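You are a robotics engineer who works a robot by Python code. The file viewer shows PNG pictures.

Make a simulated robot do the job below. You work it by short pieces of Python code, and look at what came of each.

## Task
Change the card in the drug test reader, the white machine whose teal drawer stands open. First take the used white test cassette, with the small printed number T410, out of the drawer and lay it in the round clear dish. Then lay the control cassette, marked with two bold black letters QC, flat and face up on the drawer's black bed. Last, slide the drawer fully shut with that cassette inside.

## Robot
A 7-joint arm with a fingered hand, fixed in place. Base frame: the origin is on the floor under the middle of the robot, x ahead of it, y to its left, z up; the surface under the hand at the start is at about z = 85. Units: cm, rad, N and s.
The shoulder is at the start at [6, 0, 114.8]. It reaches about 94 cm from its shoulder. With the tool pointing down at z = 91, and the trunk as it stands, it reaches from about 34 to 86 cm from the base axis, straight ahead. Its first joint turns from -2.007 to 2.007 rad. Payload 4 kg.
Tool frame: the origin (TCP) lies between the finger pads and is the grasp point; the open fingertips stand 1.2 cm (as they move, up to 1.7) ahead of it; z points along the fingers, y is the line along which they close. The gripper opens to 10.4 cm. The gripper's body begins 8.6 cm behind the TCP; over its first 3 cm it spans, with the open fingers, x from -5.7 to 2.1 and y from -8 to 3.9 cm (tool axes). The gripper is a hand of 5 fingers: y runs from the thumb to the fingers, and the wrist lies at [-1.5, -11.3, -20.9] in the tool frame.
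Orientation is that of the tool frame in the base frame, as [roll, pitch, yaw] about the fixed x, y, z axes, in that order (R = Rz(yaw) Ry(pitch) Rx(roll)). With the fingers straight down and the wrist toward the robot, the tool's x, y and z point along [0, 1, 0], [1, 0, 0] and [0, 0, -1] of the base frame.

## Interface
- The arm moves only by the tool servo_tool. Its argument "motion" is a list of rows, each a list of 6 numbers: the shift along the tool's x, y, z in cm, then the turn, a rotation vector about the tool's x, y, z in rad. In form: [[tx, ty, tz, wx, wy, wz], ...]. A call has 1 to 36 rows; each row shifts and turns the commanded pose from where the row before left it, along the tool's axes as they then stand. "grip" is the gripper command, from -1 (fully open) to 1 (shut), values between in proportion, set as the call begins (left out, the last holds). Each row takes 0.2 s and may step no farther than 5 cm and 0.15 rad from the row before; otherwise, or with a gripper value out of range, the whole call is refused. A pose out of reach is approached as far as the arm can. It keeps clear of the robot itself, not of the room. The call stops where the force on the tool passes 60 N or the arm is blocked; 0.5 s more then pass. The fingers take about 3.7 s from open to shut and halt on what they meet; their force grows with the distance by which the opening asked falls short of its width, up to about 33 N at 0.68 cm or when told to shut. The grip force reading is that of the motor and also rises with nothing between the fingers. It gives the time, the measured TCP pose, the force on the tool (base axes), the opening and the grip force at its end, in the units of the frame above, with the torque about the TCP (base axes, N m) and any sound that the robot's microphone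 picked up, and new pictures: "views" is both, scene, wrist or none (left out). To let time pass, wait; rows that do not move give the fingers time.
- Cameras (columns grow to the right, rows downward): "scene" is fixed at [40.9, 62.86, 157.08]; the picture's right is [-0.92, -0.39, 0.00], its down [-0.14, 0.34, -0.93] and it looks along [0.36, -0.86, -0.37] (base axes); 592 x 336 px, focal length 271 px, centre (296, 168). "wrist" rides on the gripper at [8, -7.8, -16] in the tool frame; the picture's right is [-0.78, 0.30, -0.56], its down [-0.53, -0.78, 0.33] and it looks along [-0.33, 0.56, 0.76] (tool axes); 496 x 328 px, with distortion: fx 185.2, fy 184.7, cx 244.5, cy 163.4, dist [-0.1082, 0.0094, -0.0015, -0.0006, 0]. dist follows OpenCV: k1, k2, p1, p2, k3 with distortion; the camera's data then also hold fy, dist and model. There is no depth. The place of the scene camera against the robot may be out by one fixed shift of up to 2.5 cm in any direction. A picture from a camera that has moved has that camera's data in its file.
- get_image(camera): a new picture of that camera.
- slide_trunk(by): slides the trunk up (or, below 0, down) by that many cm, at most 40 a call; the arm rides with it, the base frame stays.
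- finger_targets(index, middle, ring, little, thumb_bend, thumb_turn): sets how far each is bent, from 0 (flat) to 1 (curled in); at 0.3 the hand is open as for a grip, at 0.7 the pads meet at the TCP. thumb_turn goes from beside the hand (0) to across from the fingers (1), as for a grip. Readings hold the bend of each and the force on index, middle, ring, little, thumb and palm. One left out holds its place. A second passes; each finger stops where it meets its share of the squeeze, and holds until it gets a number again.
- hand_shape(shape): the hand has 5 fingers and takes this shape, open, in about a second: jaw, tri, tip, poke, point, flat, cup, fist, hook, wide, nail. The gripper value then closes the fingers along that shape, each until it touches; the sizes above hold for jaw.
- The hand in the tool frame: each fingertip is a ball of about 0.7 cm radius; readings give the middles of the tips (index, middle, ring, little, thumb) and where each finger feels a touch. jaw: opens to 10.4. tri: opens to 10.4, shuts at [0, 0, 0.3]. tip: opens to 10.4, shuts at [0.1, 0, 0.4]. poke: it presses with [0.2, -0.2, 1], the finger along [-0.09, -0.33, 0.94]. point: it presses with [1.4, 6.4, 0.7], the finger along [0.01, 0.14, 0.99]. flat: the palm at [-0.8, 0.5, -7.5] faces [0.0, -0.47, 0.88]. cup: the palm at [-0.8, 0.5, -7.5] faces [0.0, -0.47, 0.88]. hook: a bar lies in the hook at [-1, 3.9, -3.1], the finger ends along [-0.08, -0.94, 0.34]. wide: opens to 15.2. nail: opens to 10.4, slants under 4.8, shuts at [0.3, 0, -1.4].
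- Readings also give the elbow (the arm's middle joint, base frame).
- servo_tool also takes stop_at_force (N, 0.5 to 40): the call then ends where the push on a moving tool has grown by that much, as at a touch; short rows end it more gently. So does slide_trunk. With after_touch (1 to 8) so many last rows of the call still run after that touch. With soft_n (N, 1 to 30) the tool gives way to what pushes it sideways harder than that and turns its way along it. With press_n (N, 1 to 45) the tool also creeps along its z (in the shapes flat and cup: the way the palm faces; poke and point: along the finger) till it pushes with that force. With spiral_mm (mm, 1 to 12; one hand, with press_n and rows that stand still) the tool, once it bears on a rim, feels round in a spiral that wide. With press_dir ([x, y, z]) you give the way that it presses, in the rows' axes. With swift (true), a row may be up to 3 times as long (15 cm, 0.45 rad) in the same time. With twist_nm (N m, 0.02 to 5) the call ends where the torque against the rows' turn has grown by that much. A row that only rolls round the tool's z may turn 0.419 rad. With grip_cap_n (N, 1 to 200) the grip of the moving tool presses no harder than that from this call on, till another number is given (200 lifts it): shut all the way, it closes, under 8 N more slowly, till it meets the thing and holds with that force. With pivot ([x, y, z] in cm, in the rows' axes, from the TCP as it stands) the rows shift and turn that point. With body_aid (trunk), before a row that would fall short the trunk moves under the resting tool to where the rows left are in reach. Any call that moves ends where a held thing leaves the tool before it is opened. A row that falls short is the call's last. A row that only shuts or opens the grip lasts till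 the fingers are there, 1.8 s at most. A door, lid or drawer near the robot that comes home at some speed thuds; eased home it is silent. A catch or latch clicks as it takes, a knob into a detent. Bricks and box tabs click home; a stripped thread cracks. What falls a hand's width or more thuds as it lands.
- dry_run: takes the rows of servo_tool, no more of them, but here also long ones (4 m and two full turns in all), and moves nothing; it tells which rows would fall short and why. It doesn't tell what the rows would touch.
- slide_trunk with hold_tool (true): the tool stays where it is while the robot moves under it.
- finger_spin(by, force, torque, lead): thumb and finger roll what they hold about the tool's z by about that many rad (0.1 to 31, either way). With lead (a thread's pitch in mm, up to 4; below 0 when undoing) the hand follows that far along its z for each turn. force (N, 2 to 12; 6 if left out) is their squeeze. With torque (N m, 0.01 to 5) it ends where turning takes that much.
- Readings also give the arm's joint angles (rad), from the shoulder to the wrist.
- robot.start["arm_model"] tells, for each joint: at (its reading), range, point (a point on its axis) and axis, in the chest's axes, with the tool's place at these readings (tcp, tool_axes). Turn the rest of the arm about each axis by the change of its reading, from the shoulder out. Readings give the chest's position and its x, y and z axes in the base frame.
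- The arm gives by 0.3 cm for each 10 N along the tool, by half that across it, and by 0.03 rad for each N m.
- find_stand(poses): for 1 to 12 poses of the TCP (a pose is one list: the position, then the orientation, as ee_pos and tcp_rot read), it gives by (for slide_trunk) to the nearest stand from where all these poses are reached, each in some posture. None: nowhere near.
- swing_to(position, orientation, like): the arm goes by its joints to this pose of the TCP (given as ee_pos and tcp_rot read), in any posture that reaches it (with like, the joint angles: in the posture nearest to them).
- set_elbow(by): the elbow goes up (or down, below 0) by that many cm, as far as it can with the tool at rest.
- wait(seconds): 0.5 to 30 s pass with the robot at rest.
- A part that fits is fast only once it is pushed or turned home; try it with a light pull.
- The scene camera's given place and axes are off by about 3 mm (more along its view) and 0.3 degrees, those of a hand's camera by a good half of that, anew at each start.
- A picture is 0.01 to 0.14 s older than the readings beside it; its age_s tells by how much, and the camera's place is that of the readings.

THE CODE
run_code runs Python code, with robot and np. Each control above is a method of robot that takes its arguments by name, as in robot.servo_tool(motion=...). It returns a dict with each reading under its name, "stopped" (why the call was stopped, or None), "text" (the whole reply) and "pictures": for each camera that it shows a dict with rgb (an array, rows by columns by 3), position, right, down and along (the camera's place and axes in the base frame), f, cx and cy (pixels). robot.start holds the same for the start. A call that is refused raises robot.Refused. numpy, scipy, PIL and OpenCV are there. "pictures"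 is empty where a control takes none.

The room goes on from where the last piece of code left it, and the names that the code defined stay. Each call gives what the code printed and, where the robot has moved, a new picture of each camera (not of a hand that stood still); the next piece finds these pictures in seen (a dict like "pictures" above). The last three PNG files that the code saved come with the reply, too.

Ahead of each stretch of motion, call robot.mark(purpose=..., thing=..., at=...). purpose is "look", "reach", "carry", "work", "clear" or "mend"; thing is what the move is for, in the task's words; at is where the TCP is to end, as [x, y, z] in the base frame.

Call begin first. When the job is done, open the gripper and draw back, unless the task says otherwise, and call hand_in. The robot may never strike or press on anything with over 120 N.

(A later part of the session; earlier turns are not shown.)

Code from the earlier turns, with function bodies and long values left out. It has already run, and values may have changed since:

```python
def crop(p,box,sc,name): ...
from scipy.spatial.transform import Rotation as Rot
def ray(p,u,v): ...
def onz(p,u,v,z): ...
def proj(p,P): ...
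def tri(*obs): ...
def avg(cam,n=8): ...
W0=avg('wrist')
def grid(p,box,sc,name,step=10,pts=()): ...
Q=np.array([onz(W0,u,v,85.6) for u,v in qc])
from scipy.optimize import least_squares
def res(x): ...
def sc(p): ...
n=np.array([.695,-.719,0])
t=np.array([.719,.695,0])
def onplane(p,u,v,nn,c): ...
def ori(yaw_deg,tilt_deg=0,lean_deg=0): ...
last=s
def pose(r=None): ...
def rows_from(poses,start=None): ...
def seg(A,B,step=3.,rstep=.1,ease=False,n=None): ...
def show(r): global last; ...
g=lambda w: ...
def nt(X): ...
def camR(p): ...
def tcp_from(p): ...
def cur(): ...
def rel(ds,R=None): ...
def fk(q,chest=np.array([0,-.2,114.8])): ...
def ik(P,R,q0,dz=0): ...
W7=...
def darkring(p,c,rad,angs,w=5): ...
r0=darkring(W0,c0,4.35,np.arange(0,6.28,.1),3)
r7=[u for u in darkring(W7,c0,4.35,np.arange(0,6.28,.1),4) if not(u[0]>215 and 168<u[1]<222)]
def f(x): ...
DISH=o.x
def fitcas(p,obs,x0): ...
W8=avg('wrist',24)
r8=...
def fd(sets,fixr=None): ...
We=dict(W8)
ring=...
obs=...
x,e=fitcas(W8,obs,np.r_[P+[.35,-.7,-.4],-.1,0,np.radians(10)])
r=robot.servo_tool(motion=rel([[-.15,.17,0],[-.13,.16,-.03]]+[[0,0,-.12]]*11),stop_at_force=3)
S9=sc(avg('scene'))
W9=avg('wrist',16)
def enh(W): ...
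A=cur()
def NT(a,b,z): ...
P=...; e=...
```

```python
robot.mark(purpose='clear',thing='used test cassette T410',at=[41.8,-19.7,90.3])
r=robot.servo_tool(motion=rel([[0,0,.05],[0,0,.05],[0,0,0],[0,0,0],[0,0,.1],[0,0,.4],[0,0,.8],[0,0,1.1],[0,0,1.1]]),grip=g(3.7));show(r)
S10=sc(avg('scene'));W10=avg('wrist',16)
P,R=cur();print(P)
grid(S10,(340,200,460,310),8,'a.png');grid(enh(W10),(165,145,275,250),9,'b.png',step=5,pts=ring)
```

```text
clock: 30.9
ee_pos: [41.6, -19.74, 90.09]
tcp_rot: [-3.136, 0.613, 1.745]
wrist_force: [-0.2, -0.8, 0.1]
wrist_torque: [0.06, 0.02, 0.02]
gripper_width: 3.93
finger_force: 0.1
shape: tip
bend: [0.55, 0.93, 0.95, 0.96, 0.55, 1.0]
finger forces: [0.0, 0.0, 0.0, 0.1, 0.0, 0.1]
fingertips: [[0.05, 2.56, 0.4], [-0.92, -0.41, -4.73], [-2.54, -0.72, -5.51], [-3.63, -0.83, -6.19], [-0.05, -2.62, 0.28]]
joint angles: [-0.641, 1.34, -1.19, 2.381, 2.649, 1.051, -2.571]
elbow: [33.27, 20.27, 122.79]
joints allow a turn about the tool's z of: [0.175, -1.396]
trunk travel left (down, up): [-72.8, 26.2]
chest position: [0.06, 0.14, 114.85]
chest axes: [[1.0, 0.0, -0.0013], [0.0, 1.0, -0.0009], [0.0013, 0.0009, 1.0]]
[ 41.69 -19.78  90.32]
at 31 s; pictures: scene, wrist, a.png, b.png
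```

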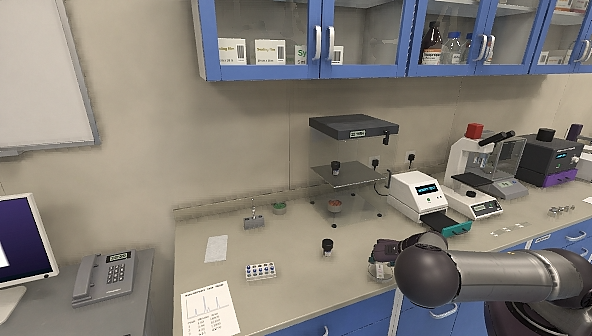

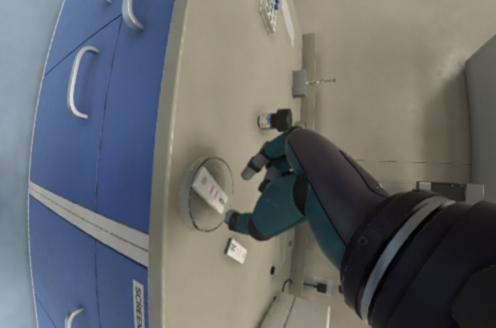

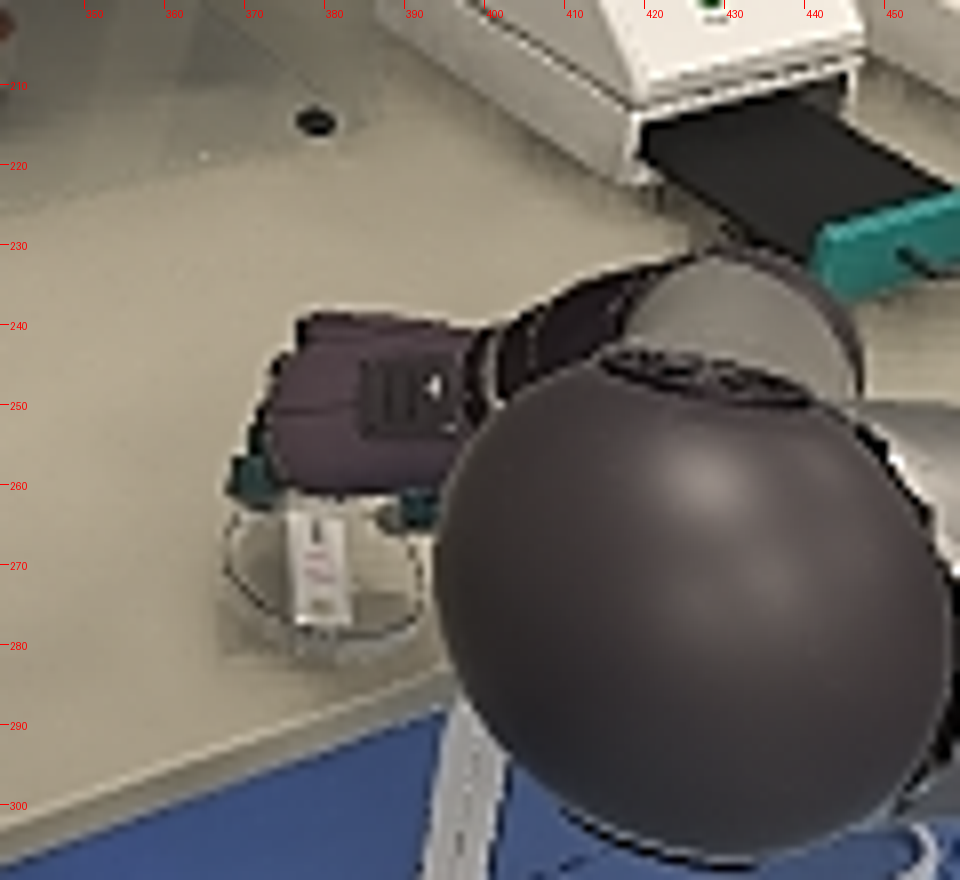

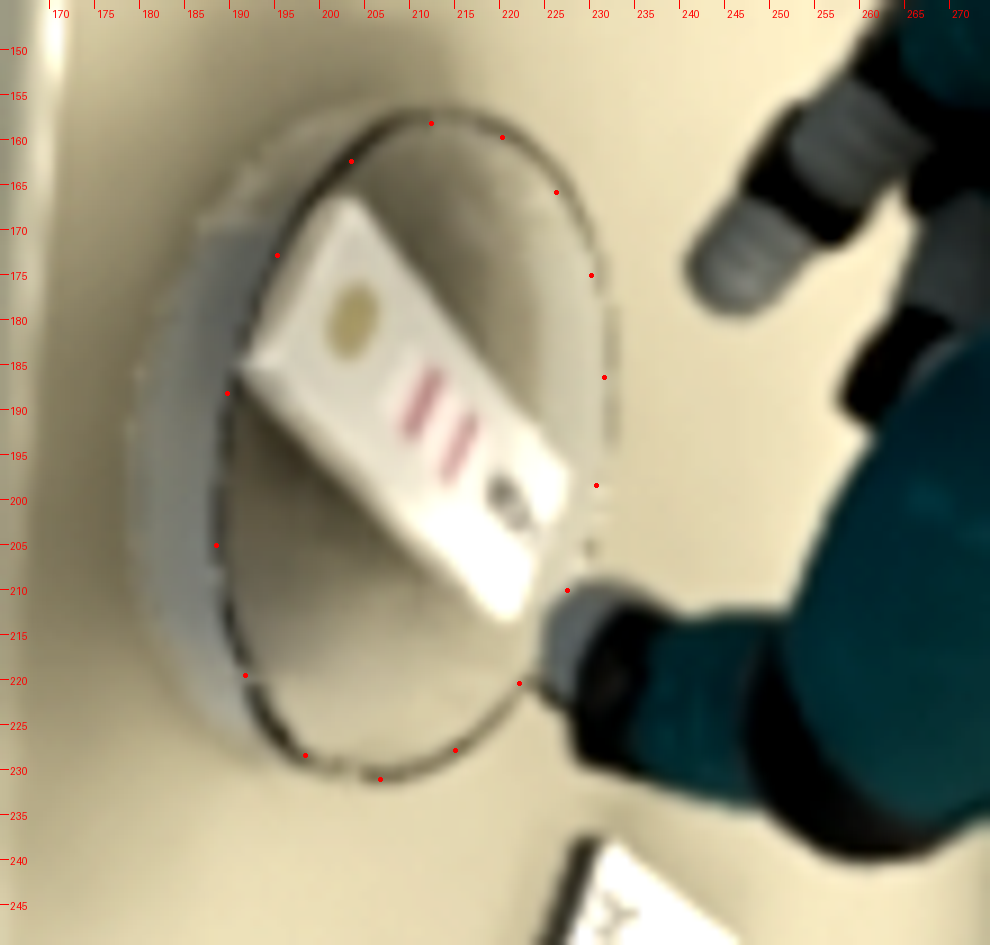

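```python
c10=[(203.3,165.7),(228.3,197.3),(221.3,214.3),(193,185.7)]
for z in (85.7,86,86.3):
    C=np.array([onz(W10,*uv,z) for uv in c10]);print(z,C.mean(0),np.array([np.linalg.norm(C[i]-C[(i+1)%4]) for i in range(4)]))
A=cur();Rq=ori(10.7,12)
B=(np.array([41.0,-33.85,89.]),Rq)
ps=seg(A,B,step=2.2,rstep=.07,ease=True);N=len(ps)
ps=[(P+[0,0,.6*np.sin(np.pi*(i+1)/N)],R) for i,(P,R) in enumerate(ps)]
dr=robot.dry_run(motion=rows_from(ps+[(B[0]-[0,0,3.3],B[1])],A));print(N,dr['text'])
if 'every row' in dr['text']:
    robot.mark(purpose='reach',thing='control cassette QC',at=[41.0,-33.85,86.1])
    r=robot.servo_tool(motion=rows_from(ps,A));show(r)
    S11=sc(avg('scene'));W11=avg('wrist',16)
    P,R=cur();print(P,B[0]);tp=[P+R.apply(f) for f in r['fingertips']]
    u,v=proj(W11,DISH[:3]).astype(int)
    grid(S11,(340,200,460,310),8,'a.png');grid(enh(W11),(185,145,275,235),10,'b.png',step=5,pts=list(Q)+tp);grid(W11,(max(u-60,0),max(v-60,0),u+60,v+60),8,'c.png',pts=ring)
```

```text
85.7 [ 42.75 -20.93  85.7 ] [7.33 2.65 7.22 2.66]
86 [ 42.49 -20.58  86.  ] [7.16 2.59 7.06 2.59]
86.3 [ 42.23 -20.23  86.3 ] [6.99 2.53 6.89 2.53]
9 every row is in reach
fingertips at the last pose, as now bent (base frame): [[43.6, -33.3, 85.2], [40.6, -33.7, 90.3], [40.6, -35.1, 91.4], [40.6, -36.1, 92.4], [38.5, -34.3, 85.2]]
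clock: 33.9
ee_pos: [41.08, -33.75, 88.93]
tcp_rot: [-3.14, 0.213, 1.761]
wrist_force: [-1.1, 0.5, -0.4]
wrist_torque: [0.0, -0.02, 0.0]
gripper_width: 3.93
finger_force: 0.0
shape: tip
bend: [0.55, 0.93, 0.95, 0.96, 0.55, 1.0]
finger forces: [0.1, 0.1, 0.1, 0.0, 0.0, 0.1]
fingertips: [[0.05, 2.56, 0.4], [-0.92, -0.41, -4.73], [-2.54, -0.72, -5.51], [-3.63, -0.83, -6.19], [-0.05, -2.62, 0.28]]
joint angles: [0.084, 1.309, -1.213, 1.901, 2.084, 1.396, -2.367]
elbow: [39.65, -2.95, 123.52]
joints allow a turn about the tool's z of: [6.283, -1.222]
trunk travel left (down, up): [-72.8, 26.2]
chest position: [0.34, -0.1, 114.73]
chest axes: [[1.0, 0.0, -0.0015], [0.0, 1.0, 0.0002], [0.0015, -0.0002, 1.0]]
[ 41.01 -33.9   88.9 ] [ 41.   -33.85  89.  ]
at 34 s; pictures: scene, wrist, a.png, b.png, c.png
```

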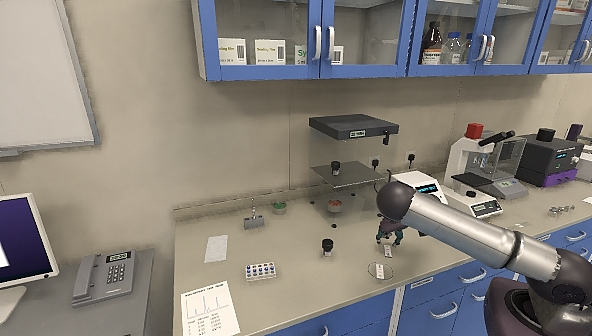

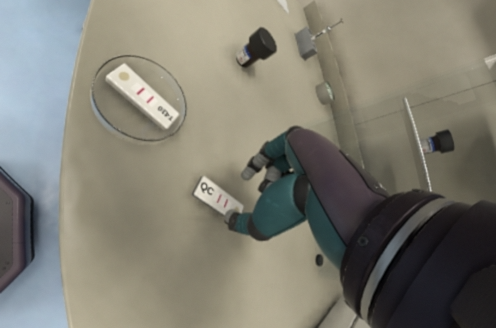

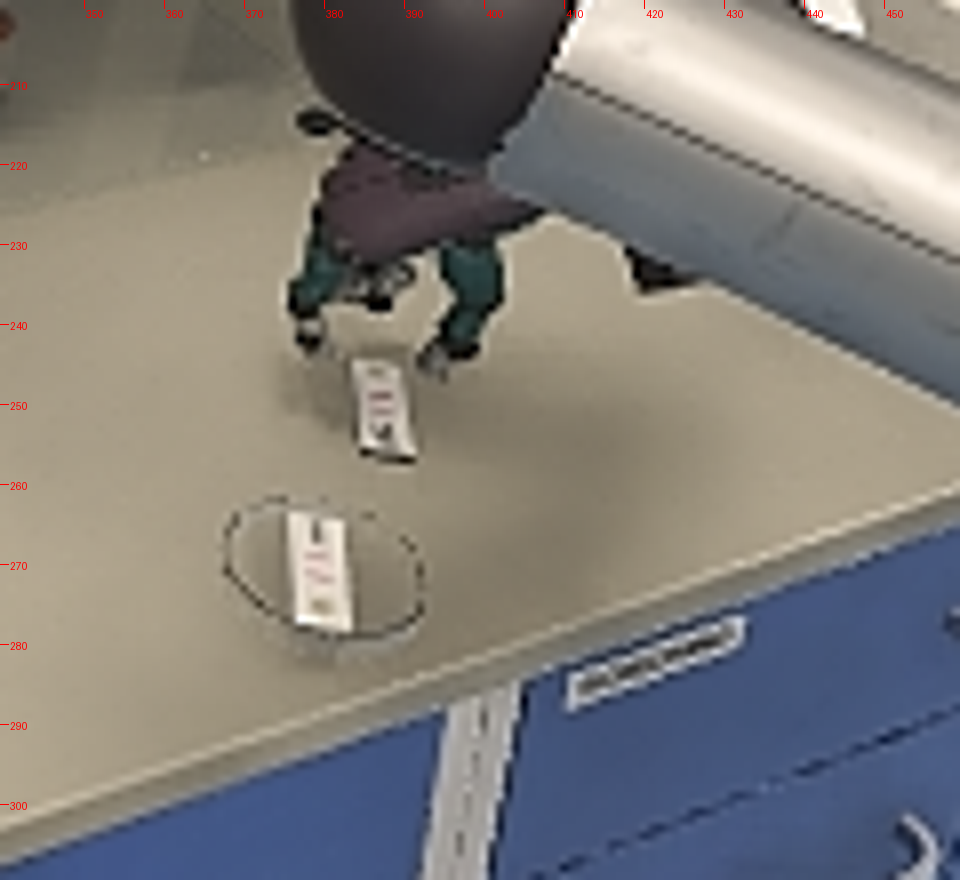

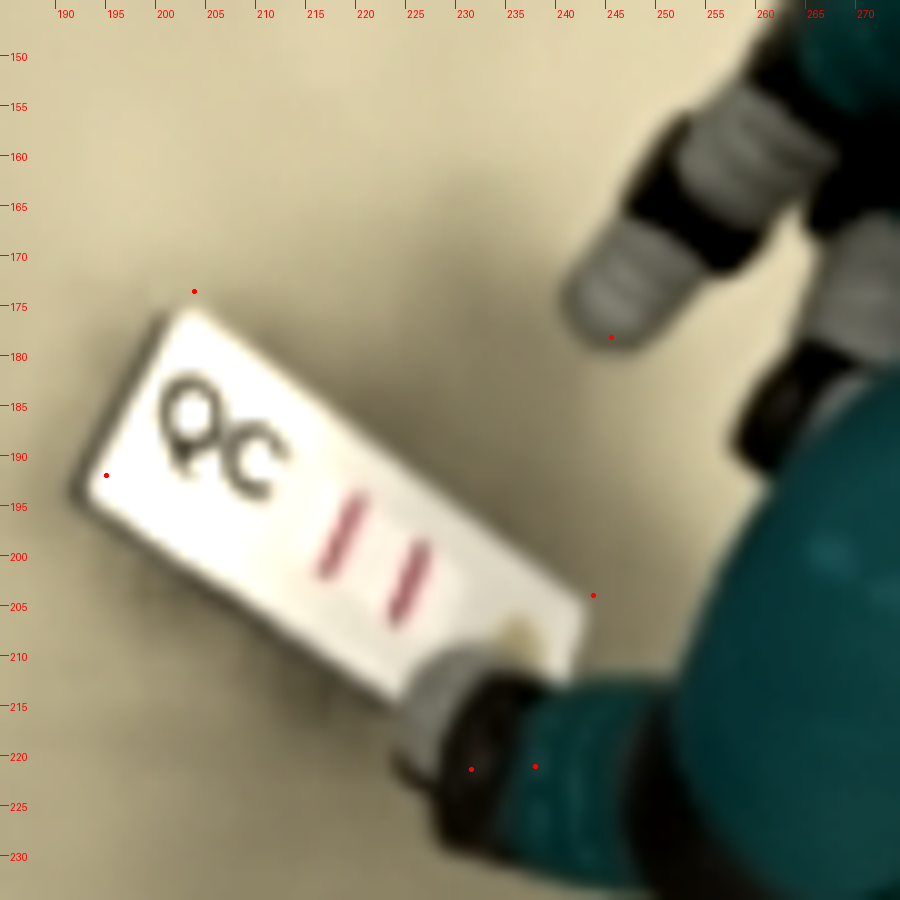

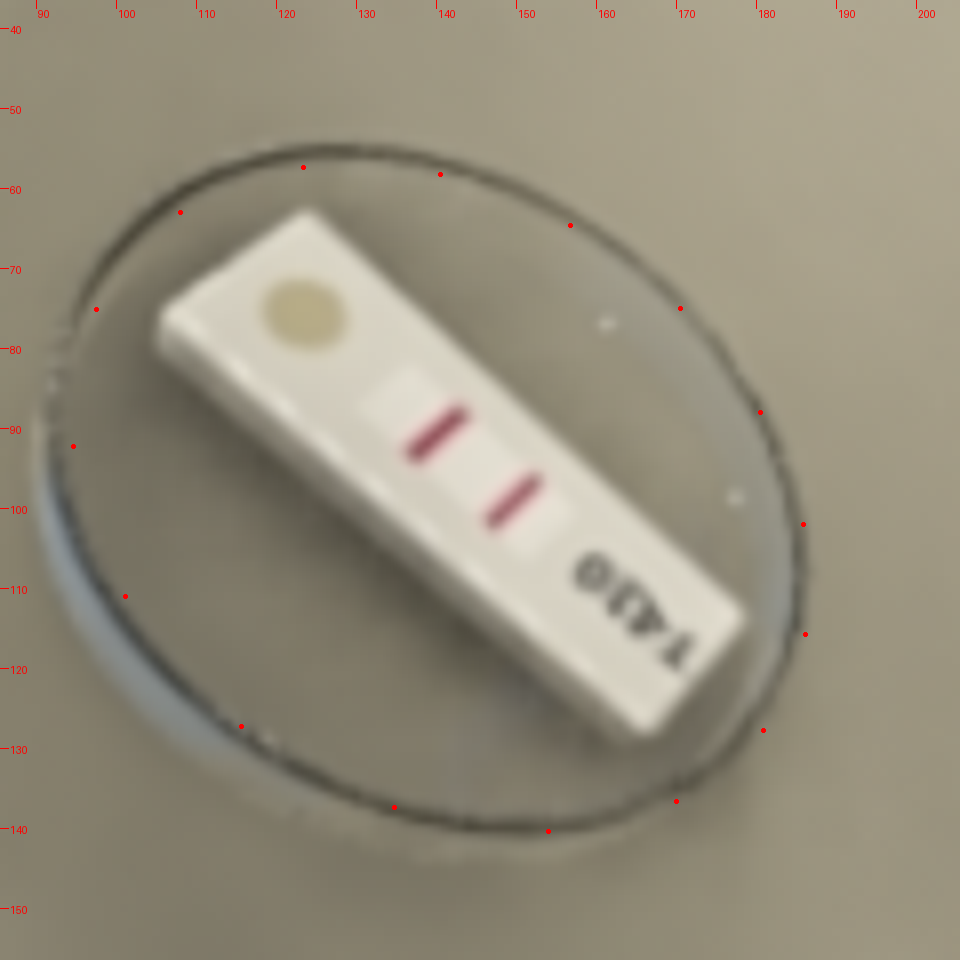

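```python
c11=[(203.3,174.5),(243.3,204.7),(192.7,194)]
C=np.array([onz(W11,*uv,85.57) for uv in c11]);cq=(C[1]+C[2])/2;d=C[1]-C[0];print(C,cq,np.degrees(np.arctan2(d[1],d[0])))
for a,b in zip(c10,[(123.7,62),(179,113.5),(166.5,128.7),(105.3,76)]): print(tri((W10,*a),(W11,*b))[0])
P,R=cur();tgt=cq-R.apply([0,.2,0])+[0,.08,0];dxy=(tgt-P)*[1,1,0];print(dxy)
robot.mark(purpose='reach',thing='control cassette QC',at=[float(tgt[0]),float(tgt[1]),86.1])
r=robot.servo_tool(motion=rel([dxy/2+[0,0,-.45]]*2+[[0,0,-.5]]*2+[[0,0,-.3],[0,0,-.2]]+[[0,0,-.11]]*10),stop_at_force=2.5);show(r)
S12=sc(avg('scene'));W12=avg('wrist',8)
P,R=cur();print(P);tp=[P+R.apply(f) for f in r['fingertips']]
grid(S12,(360,220,420,280),14,'a.png');grid(enh(W12),(195,145,285,235),10,'b.png',step=5,pts=tp)
```

```text
[[ 41.59 -30.26  85.57]
 [ 42.86 -37.04  85.57]
 [ 39.07 -30.68  85.57]] [ 40.96 -33.86  85.57] -79.42086884499635
[ 43.04 -16.81  86.03]
[ 44.2  -23.67  86.1 ]
[ 41.74 -24.1   86.1 ]
[ 40.56 -17.32  86.01]
[-0.25  0.08 -0.  ]
clock: 36.6
ee_pos: [40.88, -33.62, 86.16]
tcp_rot: [-3.14, 0.213, 1.762]
wrist_force: [-1.1, 0.8, -0.3]
wrist_torque: [0.03, 0.0, 0.0]
gripper_width: 3.33
finger_force: 5.2
shape: tip
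bend: [0.61, 0.96, 0.98, 0.99, 0.59, 1.0]
finger forces: [0.4, 0.1, 0.0, 0.1, 0.3, 0.1]
fingertips: [[0.2, 1.93, 0.33], [-0.89, -0.42, -5.18], [-2.37, -0.7, -5.86], [-3.59, -0.77, -6.48], [0.0, -1.8, 0.17]]
touch: [-, -, -, -, [0.07, -1.11, 0.4]]
joint angles: [0.098, 1.36, -1.166, 1.892, 2.143, 1.384, -2.402]
elbow: [40.19, -3.53, 122.19]
joints allow a turn about the tool's z of: [6.283, -1.222]
trunk travel left (down, up): [-72.9, 26.1]
chest position: [0.21, 0.1, 114.87]
chest axes: [[1.0, 0.0, -0.0015], [0.0, 1.0, 0.0003], [0.0015, -0.0003, 1.0]]
stopped in row 11: the force on the tool changed by as much as was asked; the commanded pose now lies on the row's line, as far along as the tool got
[ 40.84 -33.81  86.25]
at 37 s; pictures: scene, wrist, a.png, b.png
```

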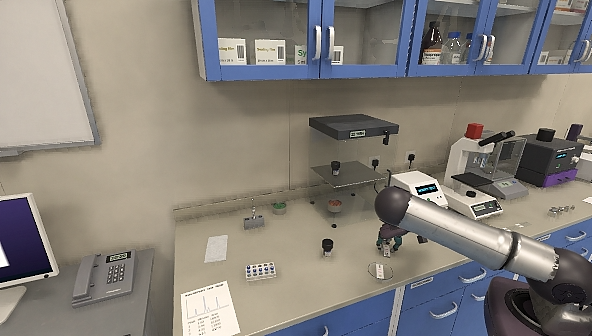

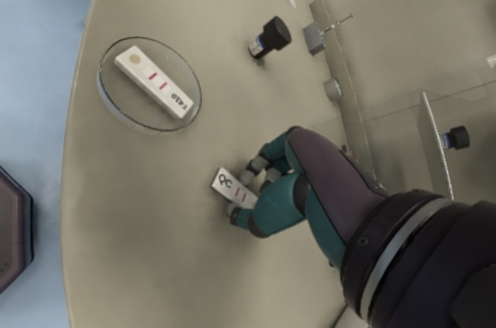

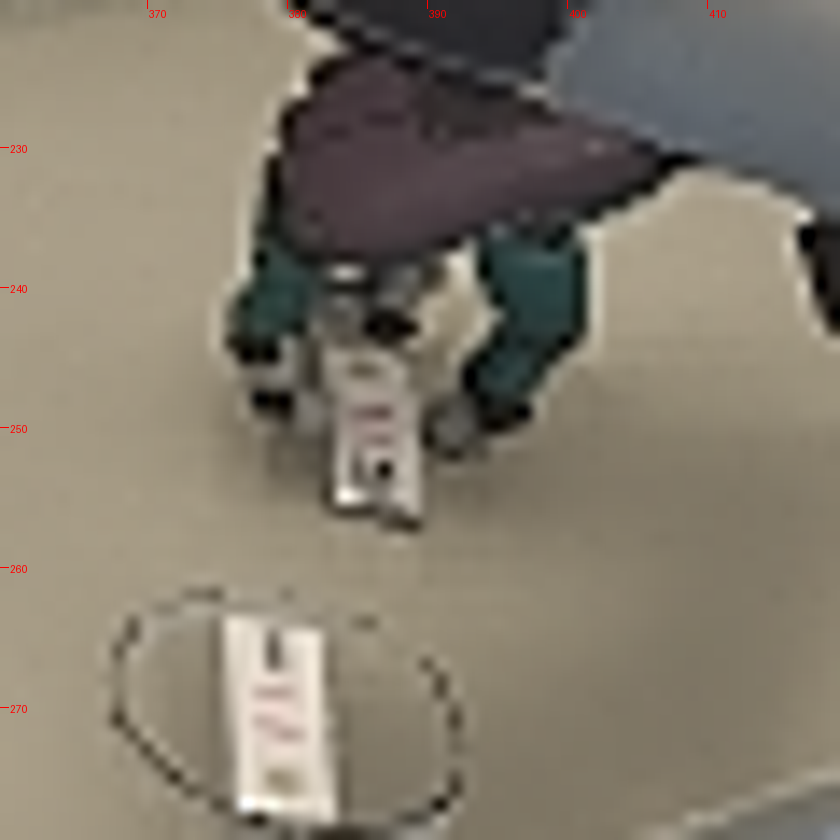

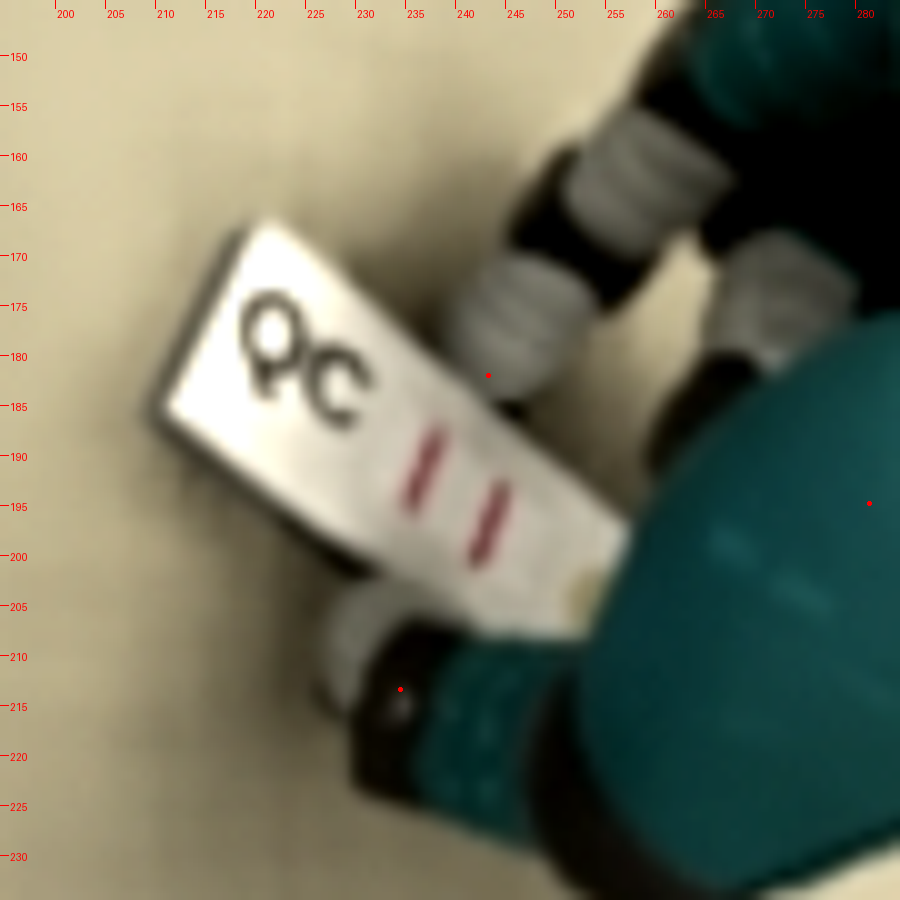

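```python
P,R=cur();dn=R.inv().apply([0,0,-1]).tolist()
robot.mark(purpose='reach',thing='control cassette QC',at=[40.85,-33.8,86.1])
r=robot.servo_tool(motion=[[0]*6]*3,press_n=2,press_dir=dn);show(r);print(cur()[0])
r=robot.servo_tool(motion=[[0]*6]*3,grip=1,grip_cap_n=6);show(r)
S13=sc(avg('scene'));W13=avg('wrist',8)
P,R=cur();print(P);tp=[P+R.apply(f) for f in r['fingertips']]
grid(S13,(360,220,420,280),14,'a.png');grid(enh(W13),(195,145,285,235),10,'b.png',step=5,pts=tp)
```

```text
clock: 37.6
ee_pos: [40.84, -33.62, 86.2]
tcp_rot: [-3.14, 0.213, 1.761]
wrist_force: [-0.5, 0.5, 0.8]
mean force: [0.24, -0.31, 0.41]
wrist_torque: [0.02, 0.0, -0.01]
gripper_width: 4.04
finger_force: 0.0
shape: tip
bend: [0.55, 0.93, 0.95, 0.96, 0.55, 1.0]
finger forces: [1.3, 0.1, 0.0, 0.0, 0.6, 0.1]
fingertips: [[0.02, 2.61, 0.41], [-0.77, -0.35, -4.76], [-2.49, -0.75, -5.6], [-3.78, -0.76, -6.22], [0.0, -2.84, 0.33]]
touch: [[0.29, 2.82, 1.2], -, -, -, [0.41, -3.21, 1.21]]
joint angles: [0.099, 1.36, -1.164, 1.894, 2.143, 1.386, -2.403]
elbow: [40.37, -3.5, 122.03]
joints allow a turn about the tool's z of: [6.283, -1.222]
trunk travel left (down, up): [-72.9, 26.1]
chest position: [0.2, 0.11, 114.87]
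chest axes: [[1.0, 0.0, -0.0014], [0.0, 1.0, 0.0001], [0.0014, -0.0001, 1.0]]
stopped in row 3: the held thing left the tool; the commanded pose is now the measured one
[ 40.8  -33.81  86.28]
clock: 39.8
ee_pos: [40.8, -33.6, 86.42]
tcp_rot: [-3.14, 0.213, 1.762]
wrist_force: [0.4, 0.4, 1.2]
mean force: [0.43, 0.35, 2.37]
wrist_torque: [0.0, 0.02, -0.01]
gripper_width: 1.98
finger_force: 6.0
shape: tip
bend: [0.62, 0.99, 1.0, 1.0, 0.62, 1.0]
finger forces: [5.8, 0.1, 0.1, 0.1, 5.5, 0.0]
fingertips: [[-0.01, 1.62, 0.39], [-0.85, -0.4, -5.55], [-2.54, -0.67, -6.33], [-3.66, -0.67, -6.91], [0.04, -1.94, 0.35]]
touch: [[0.08, 1.22, 0.43], -, -, -, [-0.03, -1.35, 0.51]]
joint angles: [0.098, 1.358, -1.166, 1.894, 2.142, 1.386, -2.402]
elbow: [39.97, -3.23, 122.11]
joints allow a turn about the tool's z of: [6.283, -1.222]
trunk travel left (down, up): [-72.9, 26.1]
chest position: [0.2, 0.12, 114.87]
chest axes: [[1.0, 0.0, -0.0015], [0.0, 1.0, 0.0001], [0.0015, -0.0001, 1.0]]
[ 40.79 -33.69  86.27]
at 40 s; pictures: scene, wrist, a.png, b.png
```

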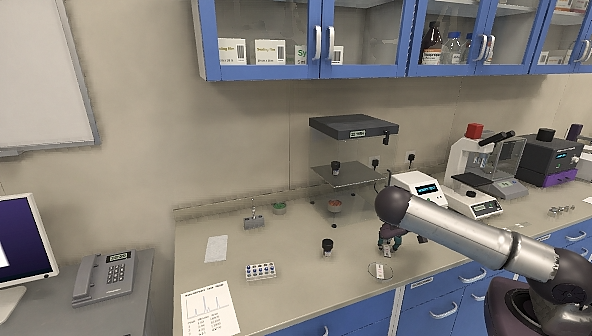

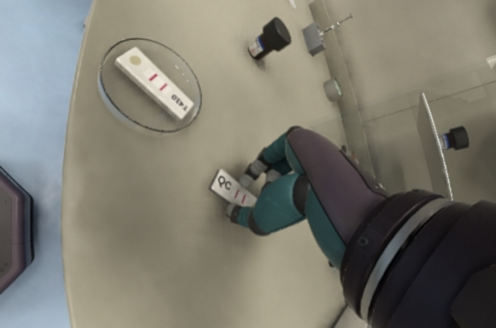

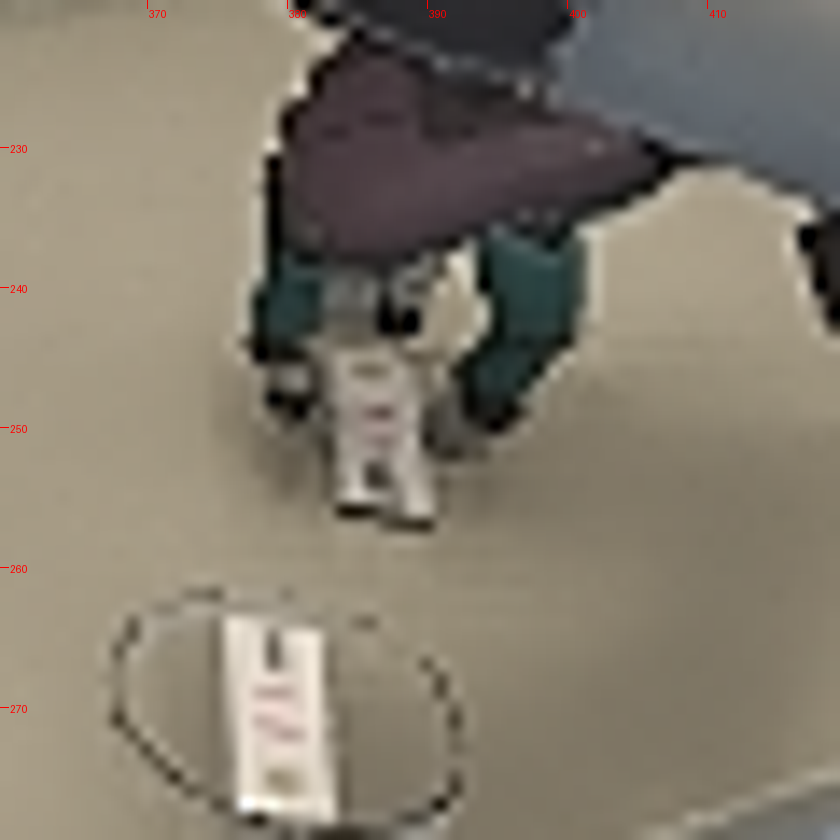

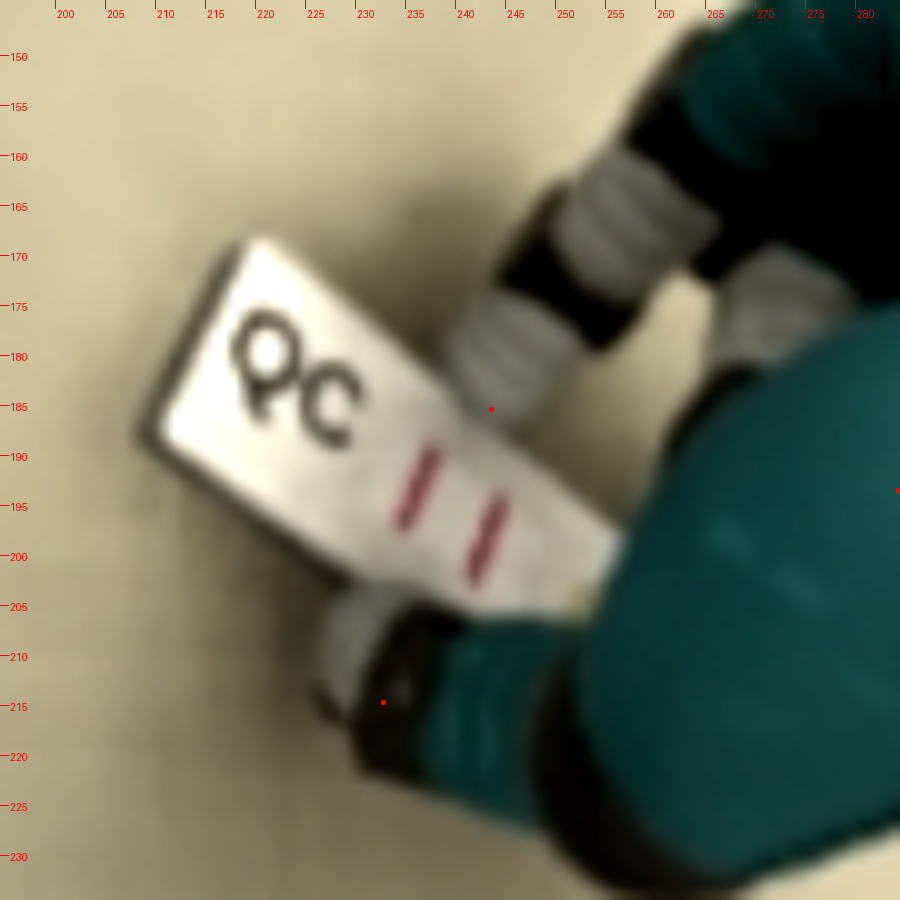

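```python
Rp=ori(-46,12);Bp=NT(57.8,-28.9,91.8)
robot.mark(purpose='carry',thing='control cassette QC',at=NT(57.8,-28.9,88.75).tolist())
r=robot.servo_tool(motion=rel([[0,0,.4],[0,0,.8],[-.1,-.15,1.1],[-.3,-.4,1.3]]));show(r)
if 1.6<r['gripper_width']<2.7 and min(r['finger forces'][0],r['finger forces'][4])>1.5:
    A=cur();N=22
    cps=[A[0],A[0]+[-4,-5,6.5],Bp+3*t+[0,0,5.],Bp];rv=(A[1].inv()*Rp).as_rotvec();ps=[]
    for k in np.arange(1,N+1)/N:
        ps.append(((1-k)**3*cps[0]+3*k*(1-k)**2*cps[1]+3*k*k*(1-k)*cps[2]+k**3*cps[3],A[1]*Rot.from_rotvec(rv*(3*k*k-2*k**3))))
    dr=robot.dry_run(motion=rows_from(ps+[(Bp-[0,0,3.5],Rp)],A));print(dr['text'])
    if 'every row' in dr['text']:
        r=robot.servo_tool(motion=rows_from(ps,A));show(r)
S14=sc(avg('scene'));W14=avg('wrist',12)
P,R=cur();print(P,nt(P))
grid(S14,(400,170,500,250),10,'a.png');grid(W14,(100,70,380,328),4,'b.png',pts=[NT(a,b,87.5) for a in (52.2,57.8,63.9) for b in (-21,-28.9,-36.8)])
```

```text
clock: 41.1
ee_pos: [40.4, -34.2, 89.66]
tcp_rot: [-3.14, 0.213, 1.761]
wrist_force: [0.2, 0.6, -0.1]
wrist_torque: [-0.02, 0.02, -0.02]
gripper_width: 0.19
finger_force: 0.0
shape: tip
bend: [0.67, 0.93, 0.95, 0.96, 0.68, 1.0]
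finger forces: [0.1, 0.0, 0.0, 0.1, 0.0, 0.0]
fingertips: [[0.07, 0.81, 0.41], [-0.87, -0.36, -4.69], [-2.48, -0.66, -5.67], [-3.6, -0.91, -6.18], [0.01, -1.09, 0.33]]
joint angles: [0.096, 1.292, -1.225, 1.906, 2.059, 1.408, -2.37]
elbow: [39.38, -3.18, 124.71]
joints allow a turn about the tool's z of: [6.283, -1.222]
trunk travel left (down, up): [-72.9, 26.1]
chest position: [0.21, 0.1, 114.87]
chest axes: [[1.0, 0.0, -0.0015], [0.0, 1.0, 0.0003], [0.0015, -0.0003, 1.0]]
stopped in row 4: the held thing left the tool; the commanded pose is now the measured one
[ 40.52 -34.24  89.82] [52.78  5.34 89.82]
at 41 s; pictures: scene, wrist, a.png, b.png
```

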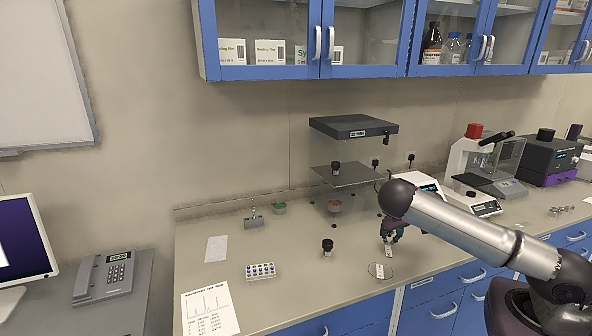

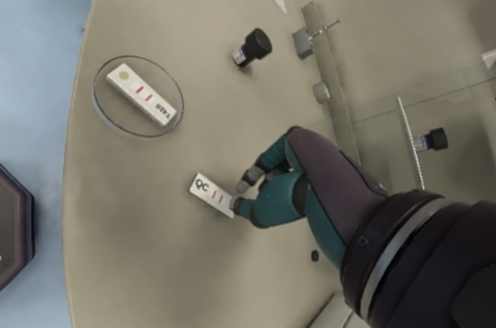

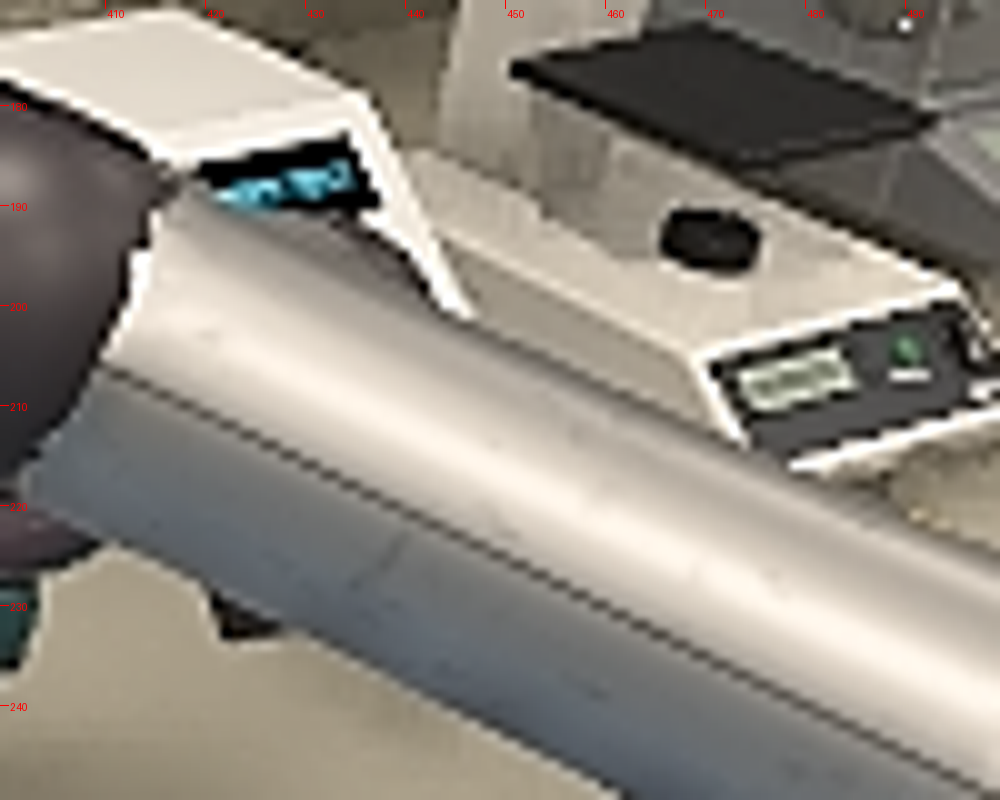

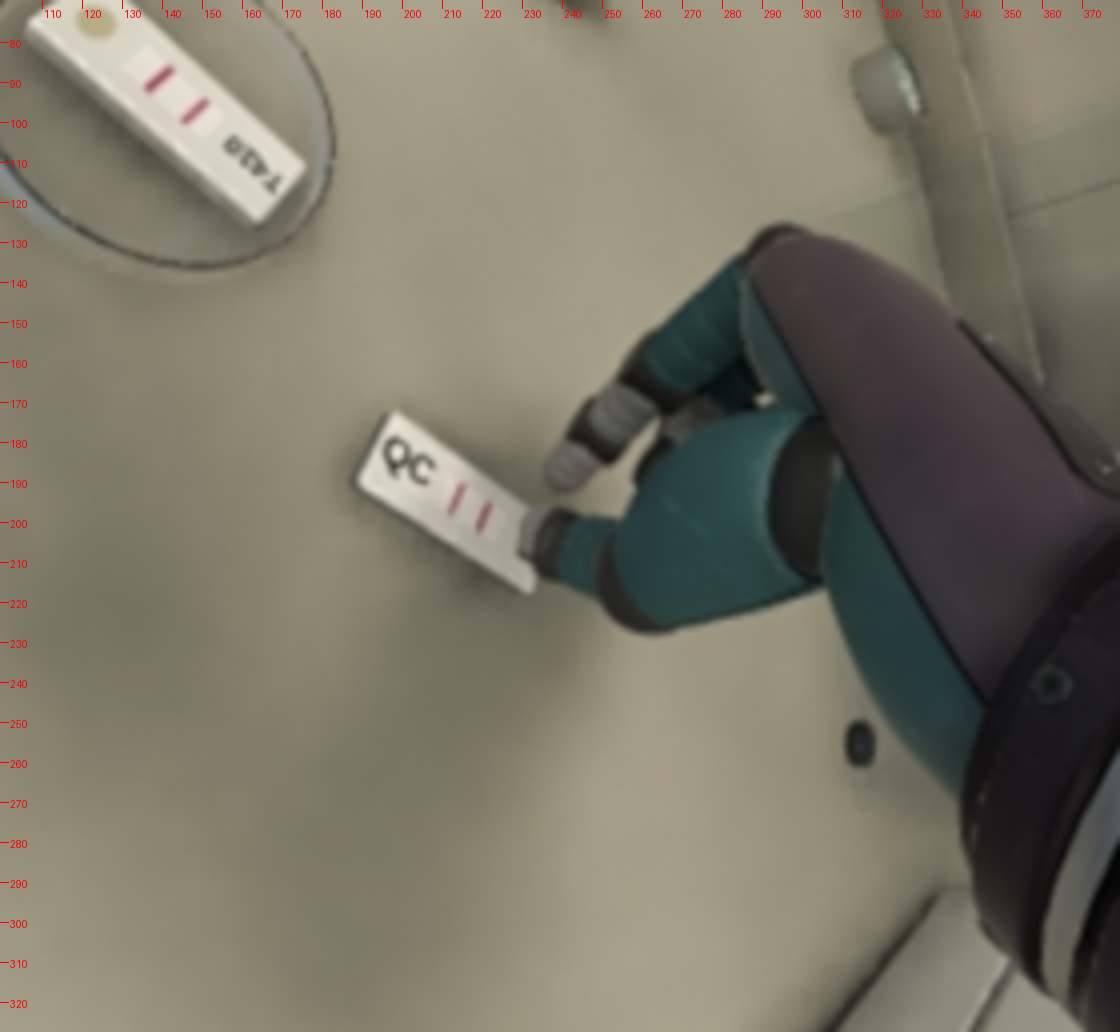

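```python
c14=[(197.7,171.5),(188,190),(232,218)]
C=np.array([onz(W14,*uv,85.57) for uv in c14]);cq=(C[0]+C[2])/2;d=C[2]-C[1];yq=np.degrees(np.arctan2(d[1],d[0]))+90;print(C,cq,yq)
robot.mark(purpose='mend',thing='control cassette QC',at=[float(cq[0]),float(cq[1]),85.5])
r=robot.hand_shape(shape='nail');show(r)
A=cur();Rq=ori(yq,0)
B=(cq-Rq.apply([.2,.2,0])+[0,0,2.0],Rq)
ps=seg(A,B,n=10,ease=True)
r=robot.servo_tool(motion=rows_from(ps,A)+[[0]*6]*2,grip=g(3.5));show(r)
S15=sc(avg('scene'));W15=avg('wrist',8)
P,R=cur();print(P,B[0]);tp=[P+R.apply(f) for f in r['fingertips']]
grid(S15,(360,220,420,280),14,'a.png');grid(enh(W15),(195,145,285,235),10,'b.png',step=5,pts=tp+list(C))
```

```text
[[ 41.37 -30.16  85.57]
 [ 38.93 -30.65  85.57]
 [ 40.35 -37.47  85.57]] [ 40.86 -33.82  85.57] 11.752347265321916
clock: 42.0
ee_pos: [40.41, -34.2, 89.69]
tcp_rot: [-3.14, 0.213, 1.761]
wrist_force: [0.3, 0.6, -0.2]
wrist_torque: [0.0, -0.03, 0.02]
gripper_width: 9.19
finger_force: 0.0
shape: nail
bend: [0.33, 0.93, 0.95, 0.96, 0.35, 0.98]
finger forces: [0.1, 0.0, 0.0, 0.1, 0.0, 0.1]
fingertips: [[-0.01, 5.47, 0.32], [-0.87, -0.36, -4.69], [-2.48, -0.66, -5.67], [-3.6, -0.91, -6.18], [-0.05, -5.59, 0.15]]
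joint angles: [0.096, 1.29, -1.225, 1.904, 2.059, 1.408, -2.37]
elbow: [39.38, -3.18, 124.71]
trunk travel left (down, up): [-72.9, 26.1]
chest position: [0.22, 0.1, 114.87]
chest axes: [[1.0, 0.0, -0.0015], [0.0, 1.0, 0.0002], [0.0015, -0.0002, 1.0]]
clock: 44.6
ee_pos: [40.55, -33.97, 87.44]
tcp_rot: [3.139, 0.003, 1.772]
wrist_force: [-0.7, 0.4, -0.8]
mean force: [0.1, -0.15, -0.05]
wrist_torque: [0.0, -0.02, 0.01]
gripper_width: 3.54
finger_force: 0.1
shape: nail
bend: [0.67, 0.93, 0.95, 0.96, 0.48, 1.0]
finger forces: [0.0, 0.0, 0.0, 0.1, 0.0, 0.0]
fingertips: [[0.18, 2.44, -1.46], [-0.87, -0.36, -4.69], [-2.56, -0.68, -5.54], [-3.7, -0.83, -6.01], [0.14, -2.52, -1.52]]
joint angles: [0.222, 1.323, -1.155, 1.751, 1.939, 1.492, -2.229]
elbow: [39.16, -7.47, 123.87]
joints allow a turn about the tool's z of: [1.571, -1.222]
trunk travel left (down, up): [-72.9, 26.1]
chest position: [0.22, 0.08, 114.87]
chest axes: [[1.0, 0.0, -0.0015], [0.0, 1.0, 0.0004], [0.0015, -0.0004, 1.0]]
[ 40.69 -34.04  87.58] [ 40.71 -34.05  87.57]
at 45 s; pictures: scene, wrist, a.png, b.png
```

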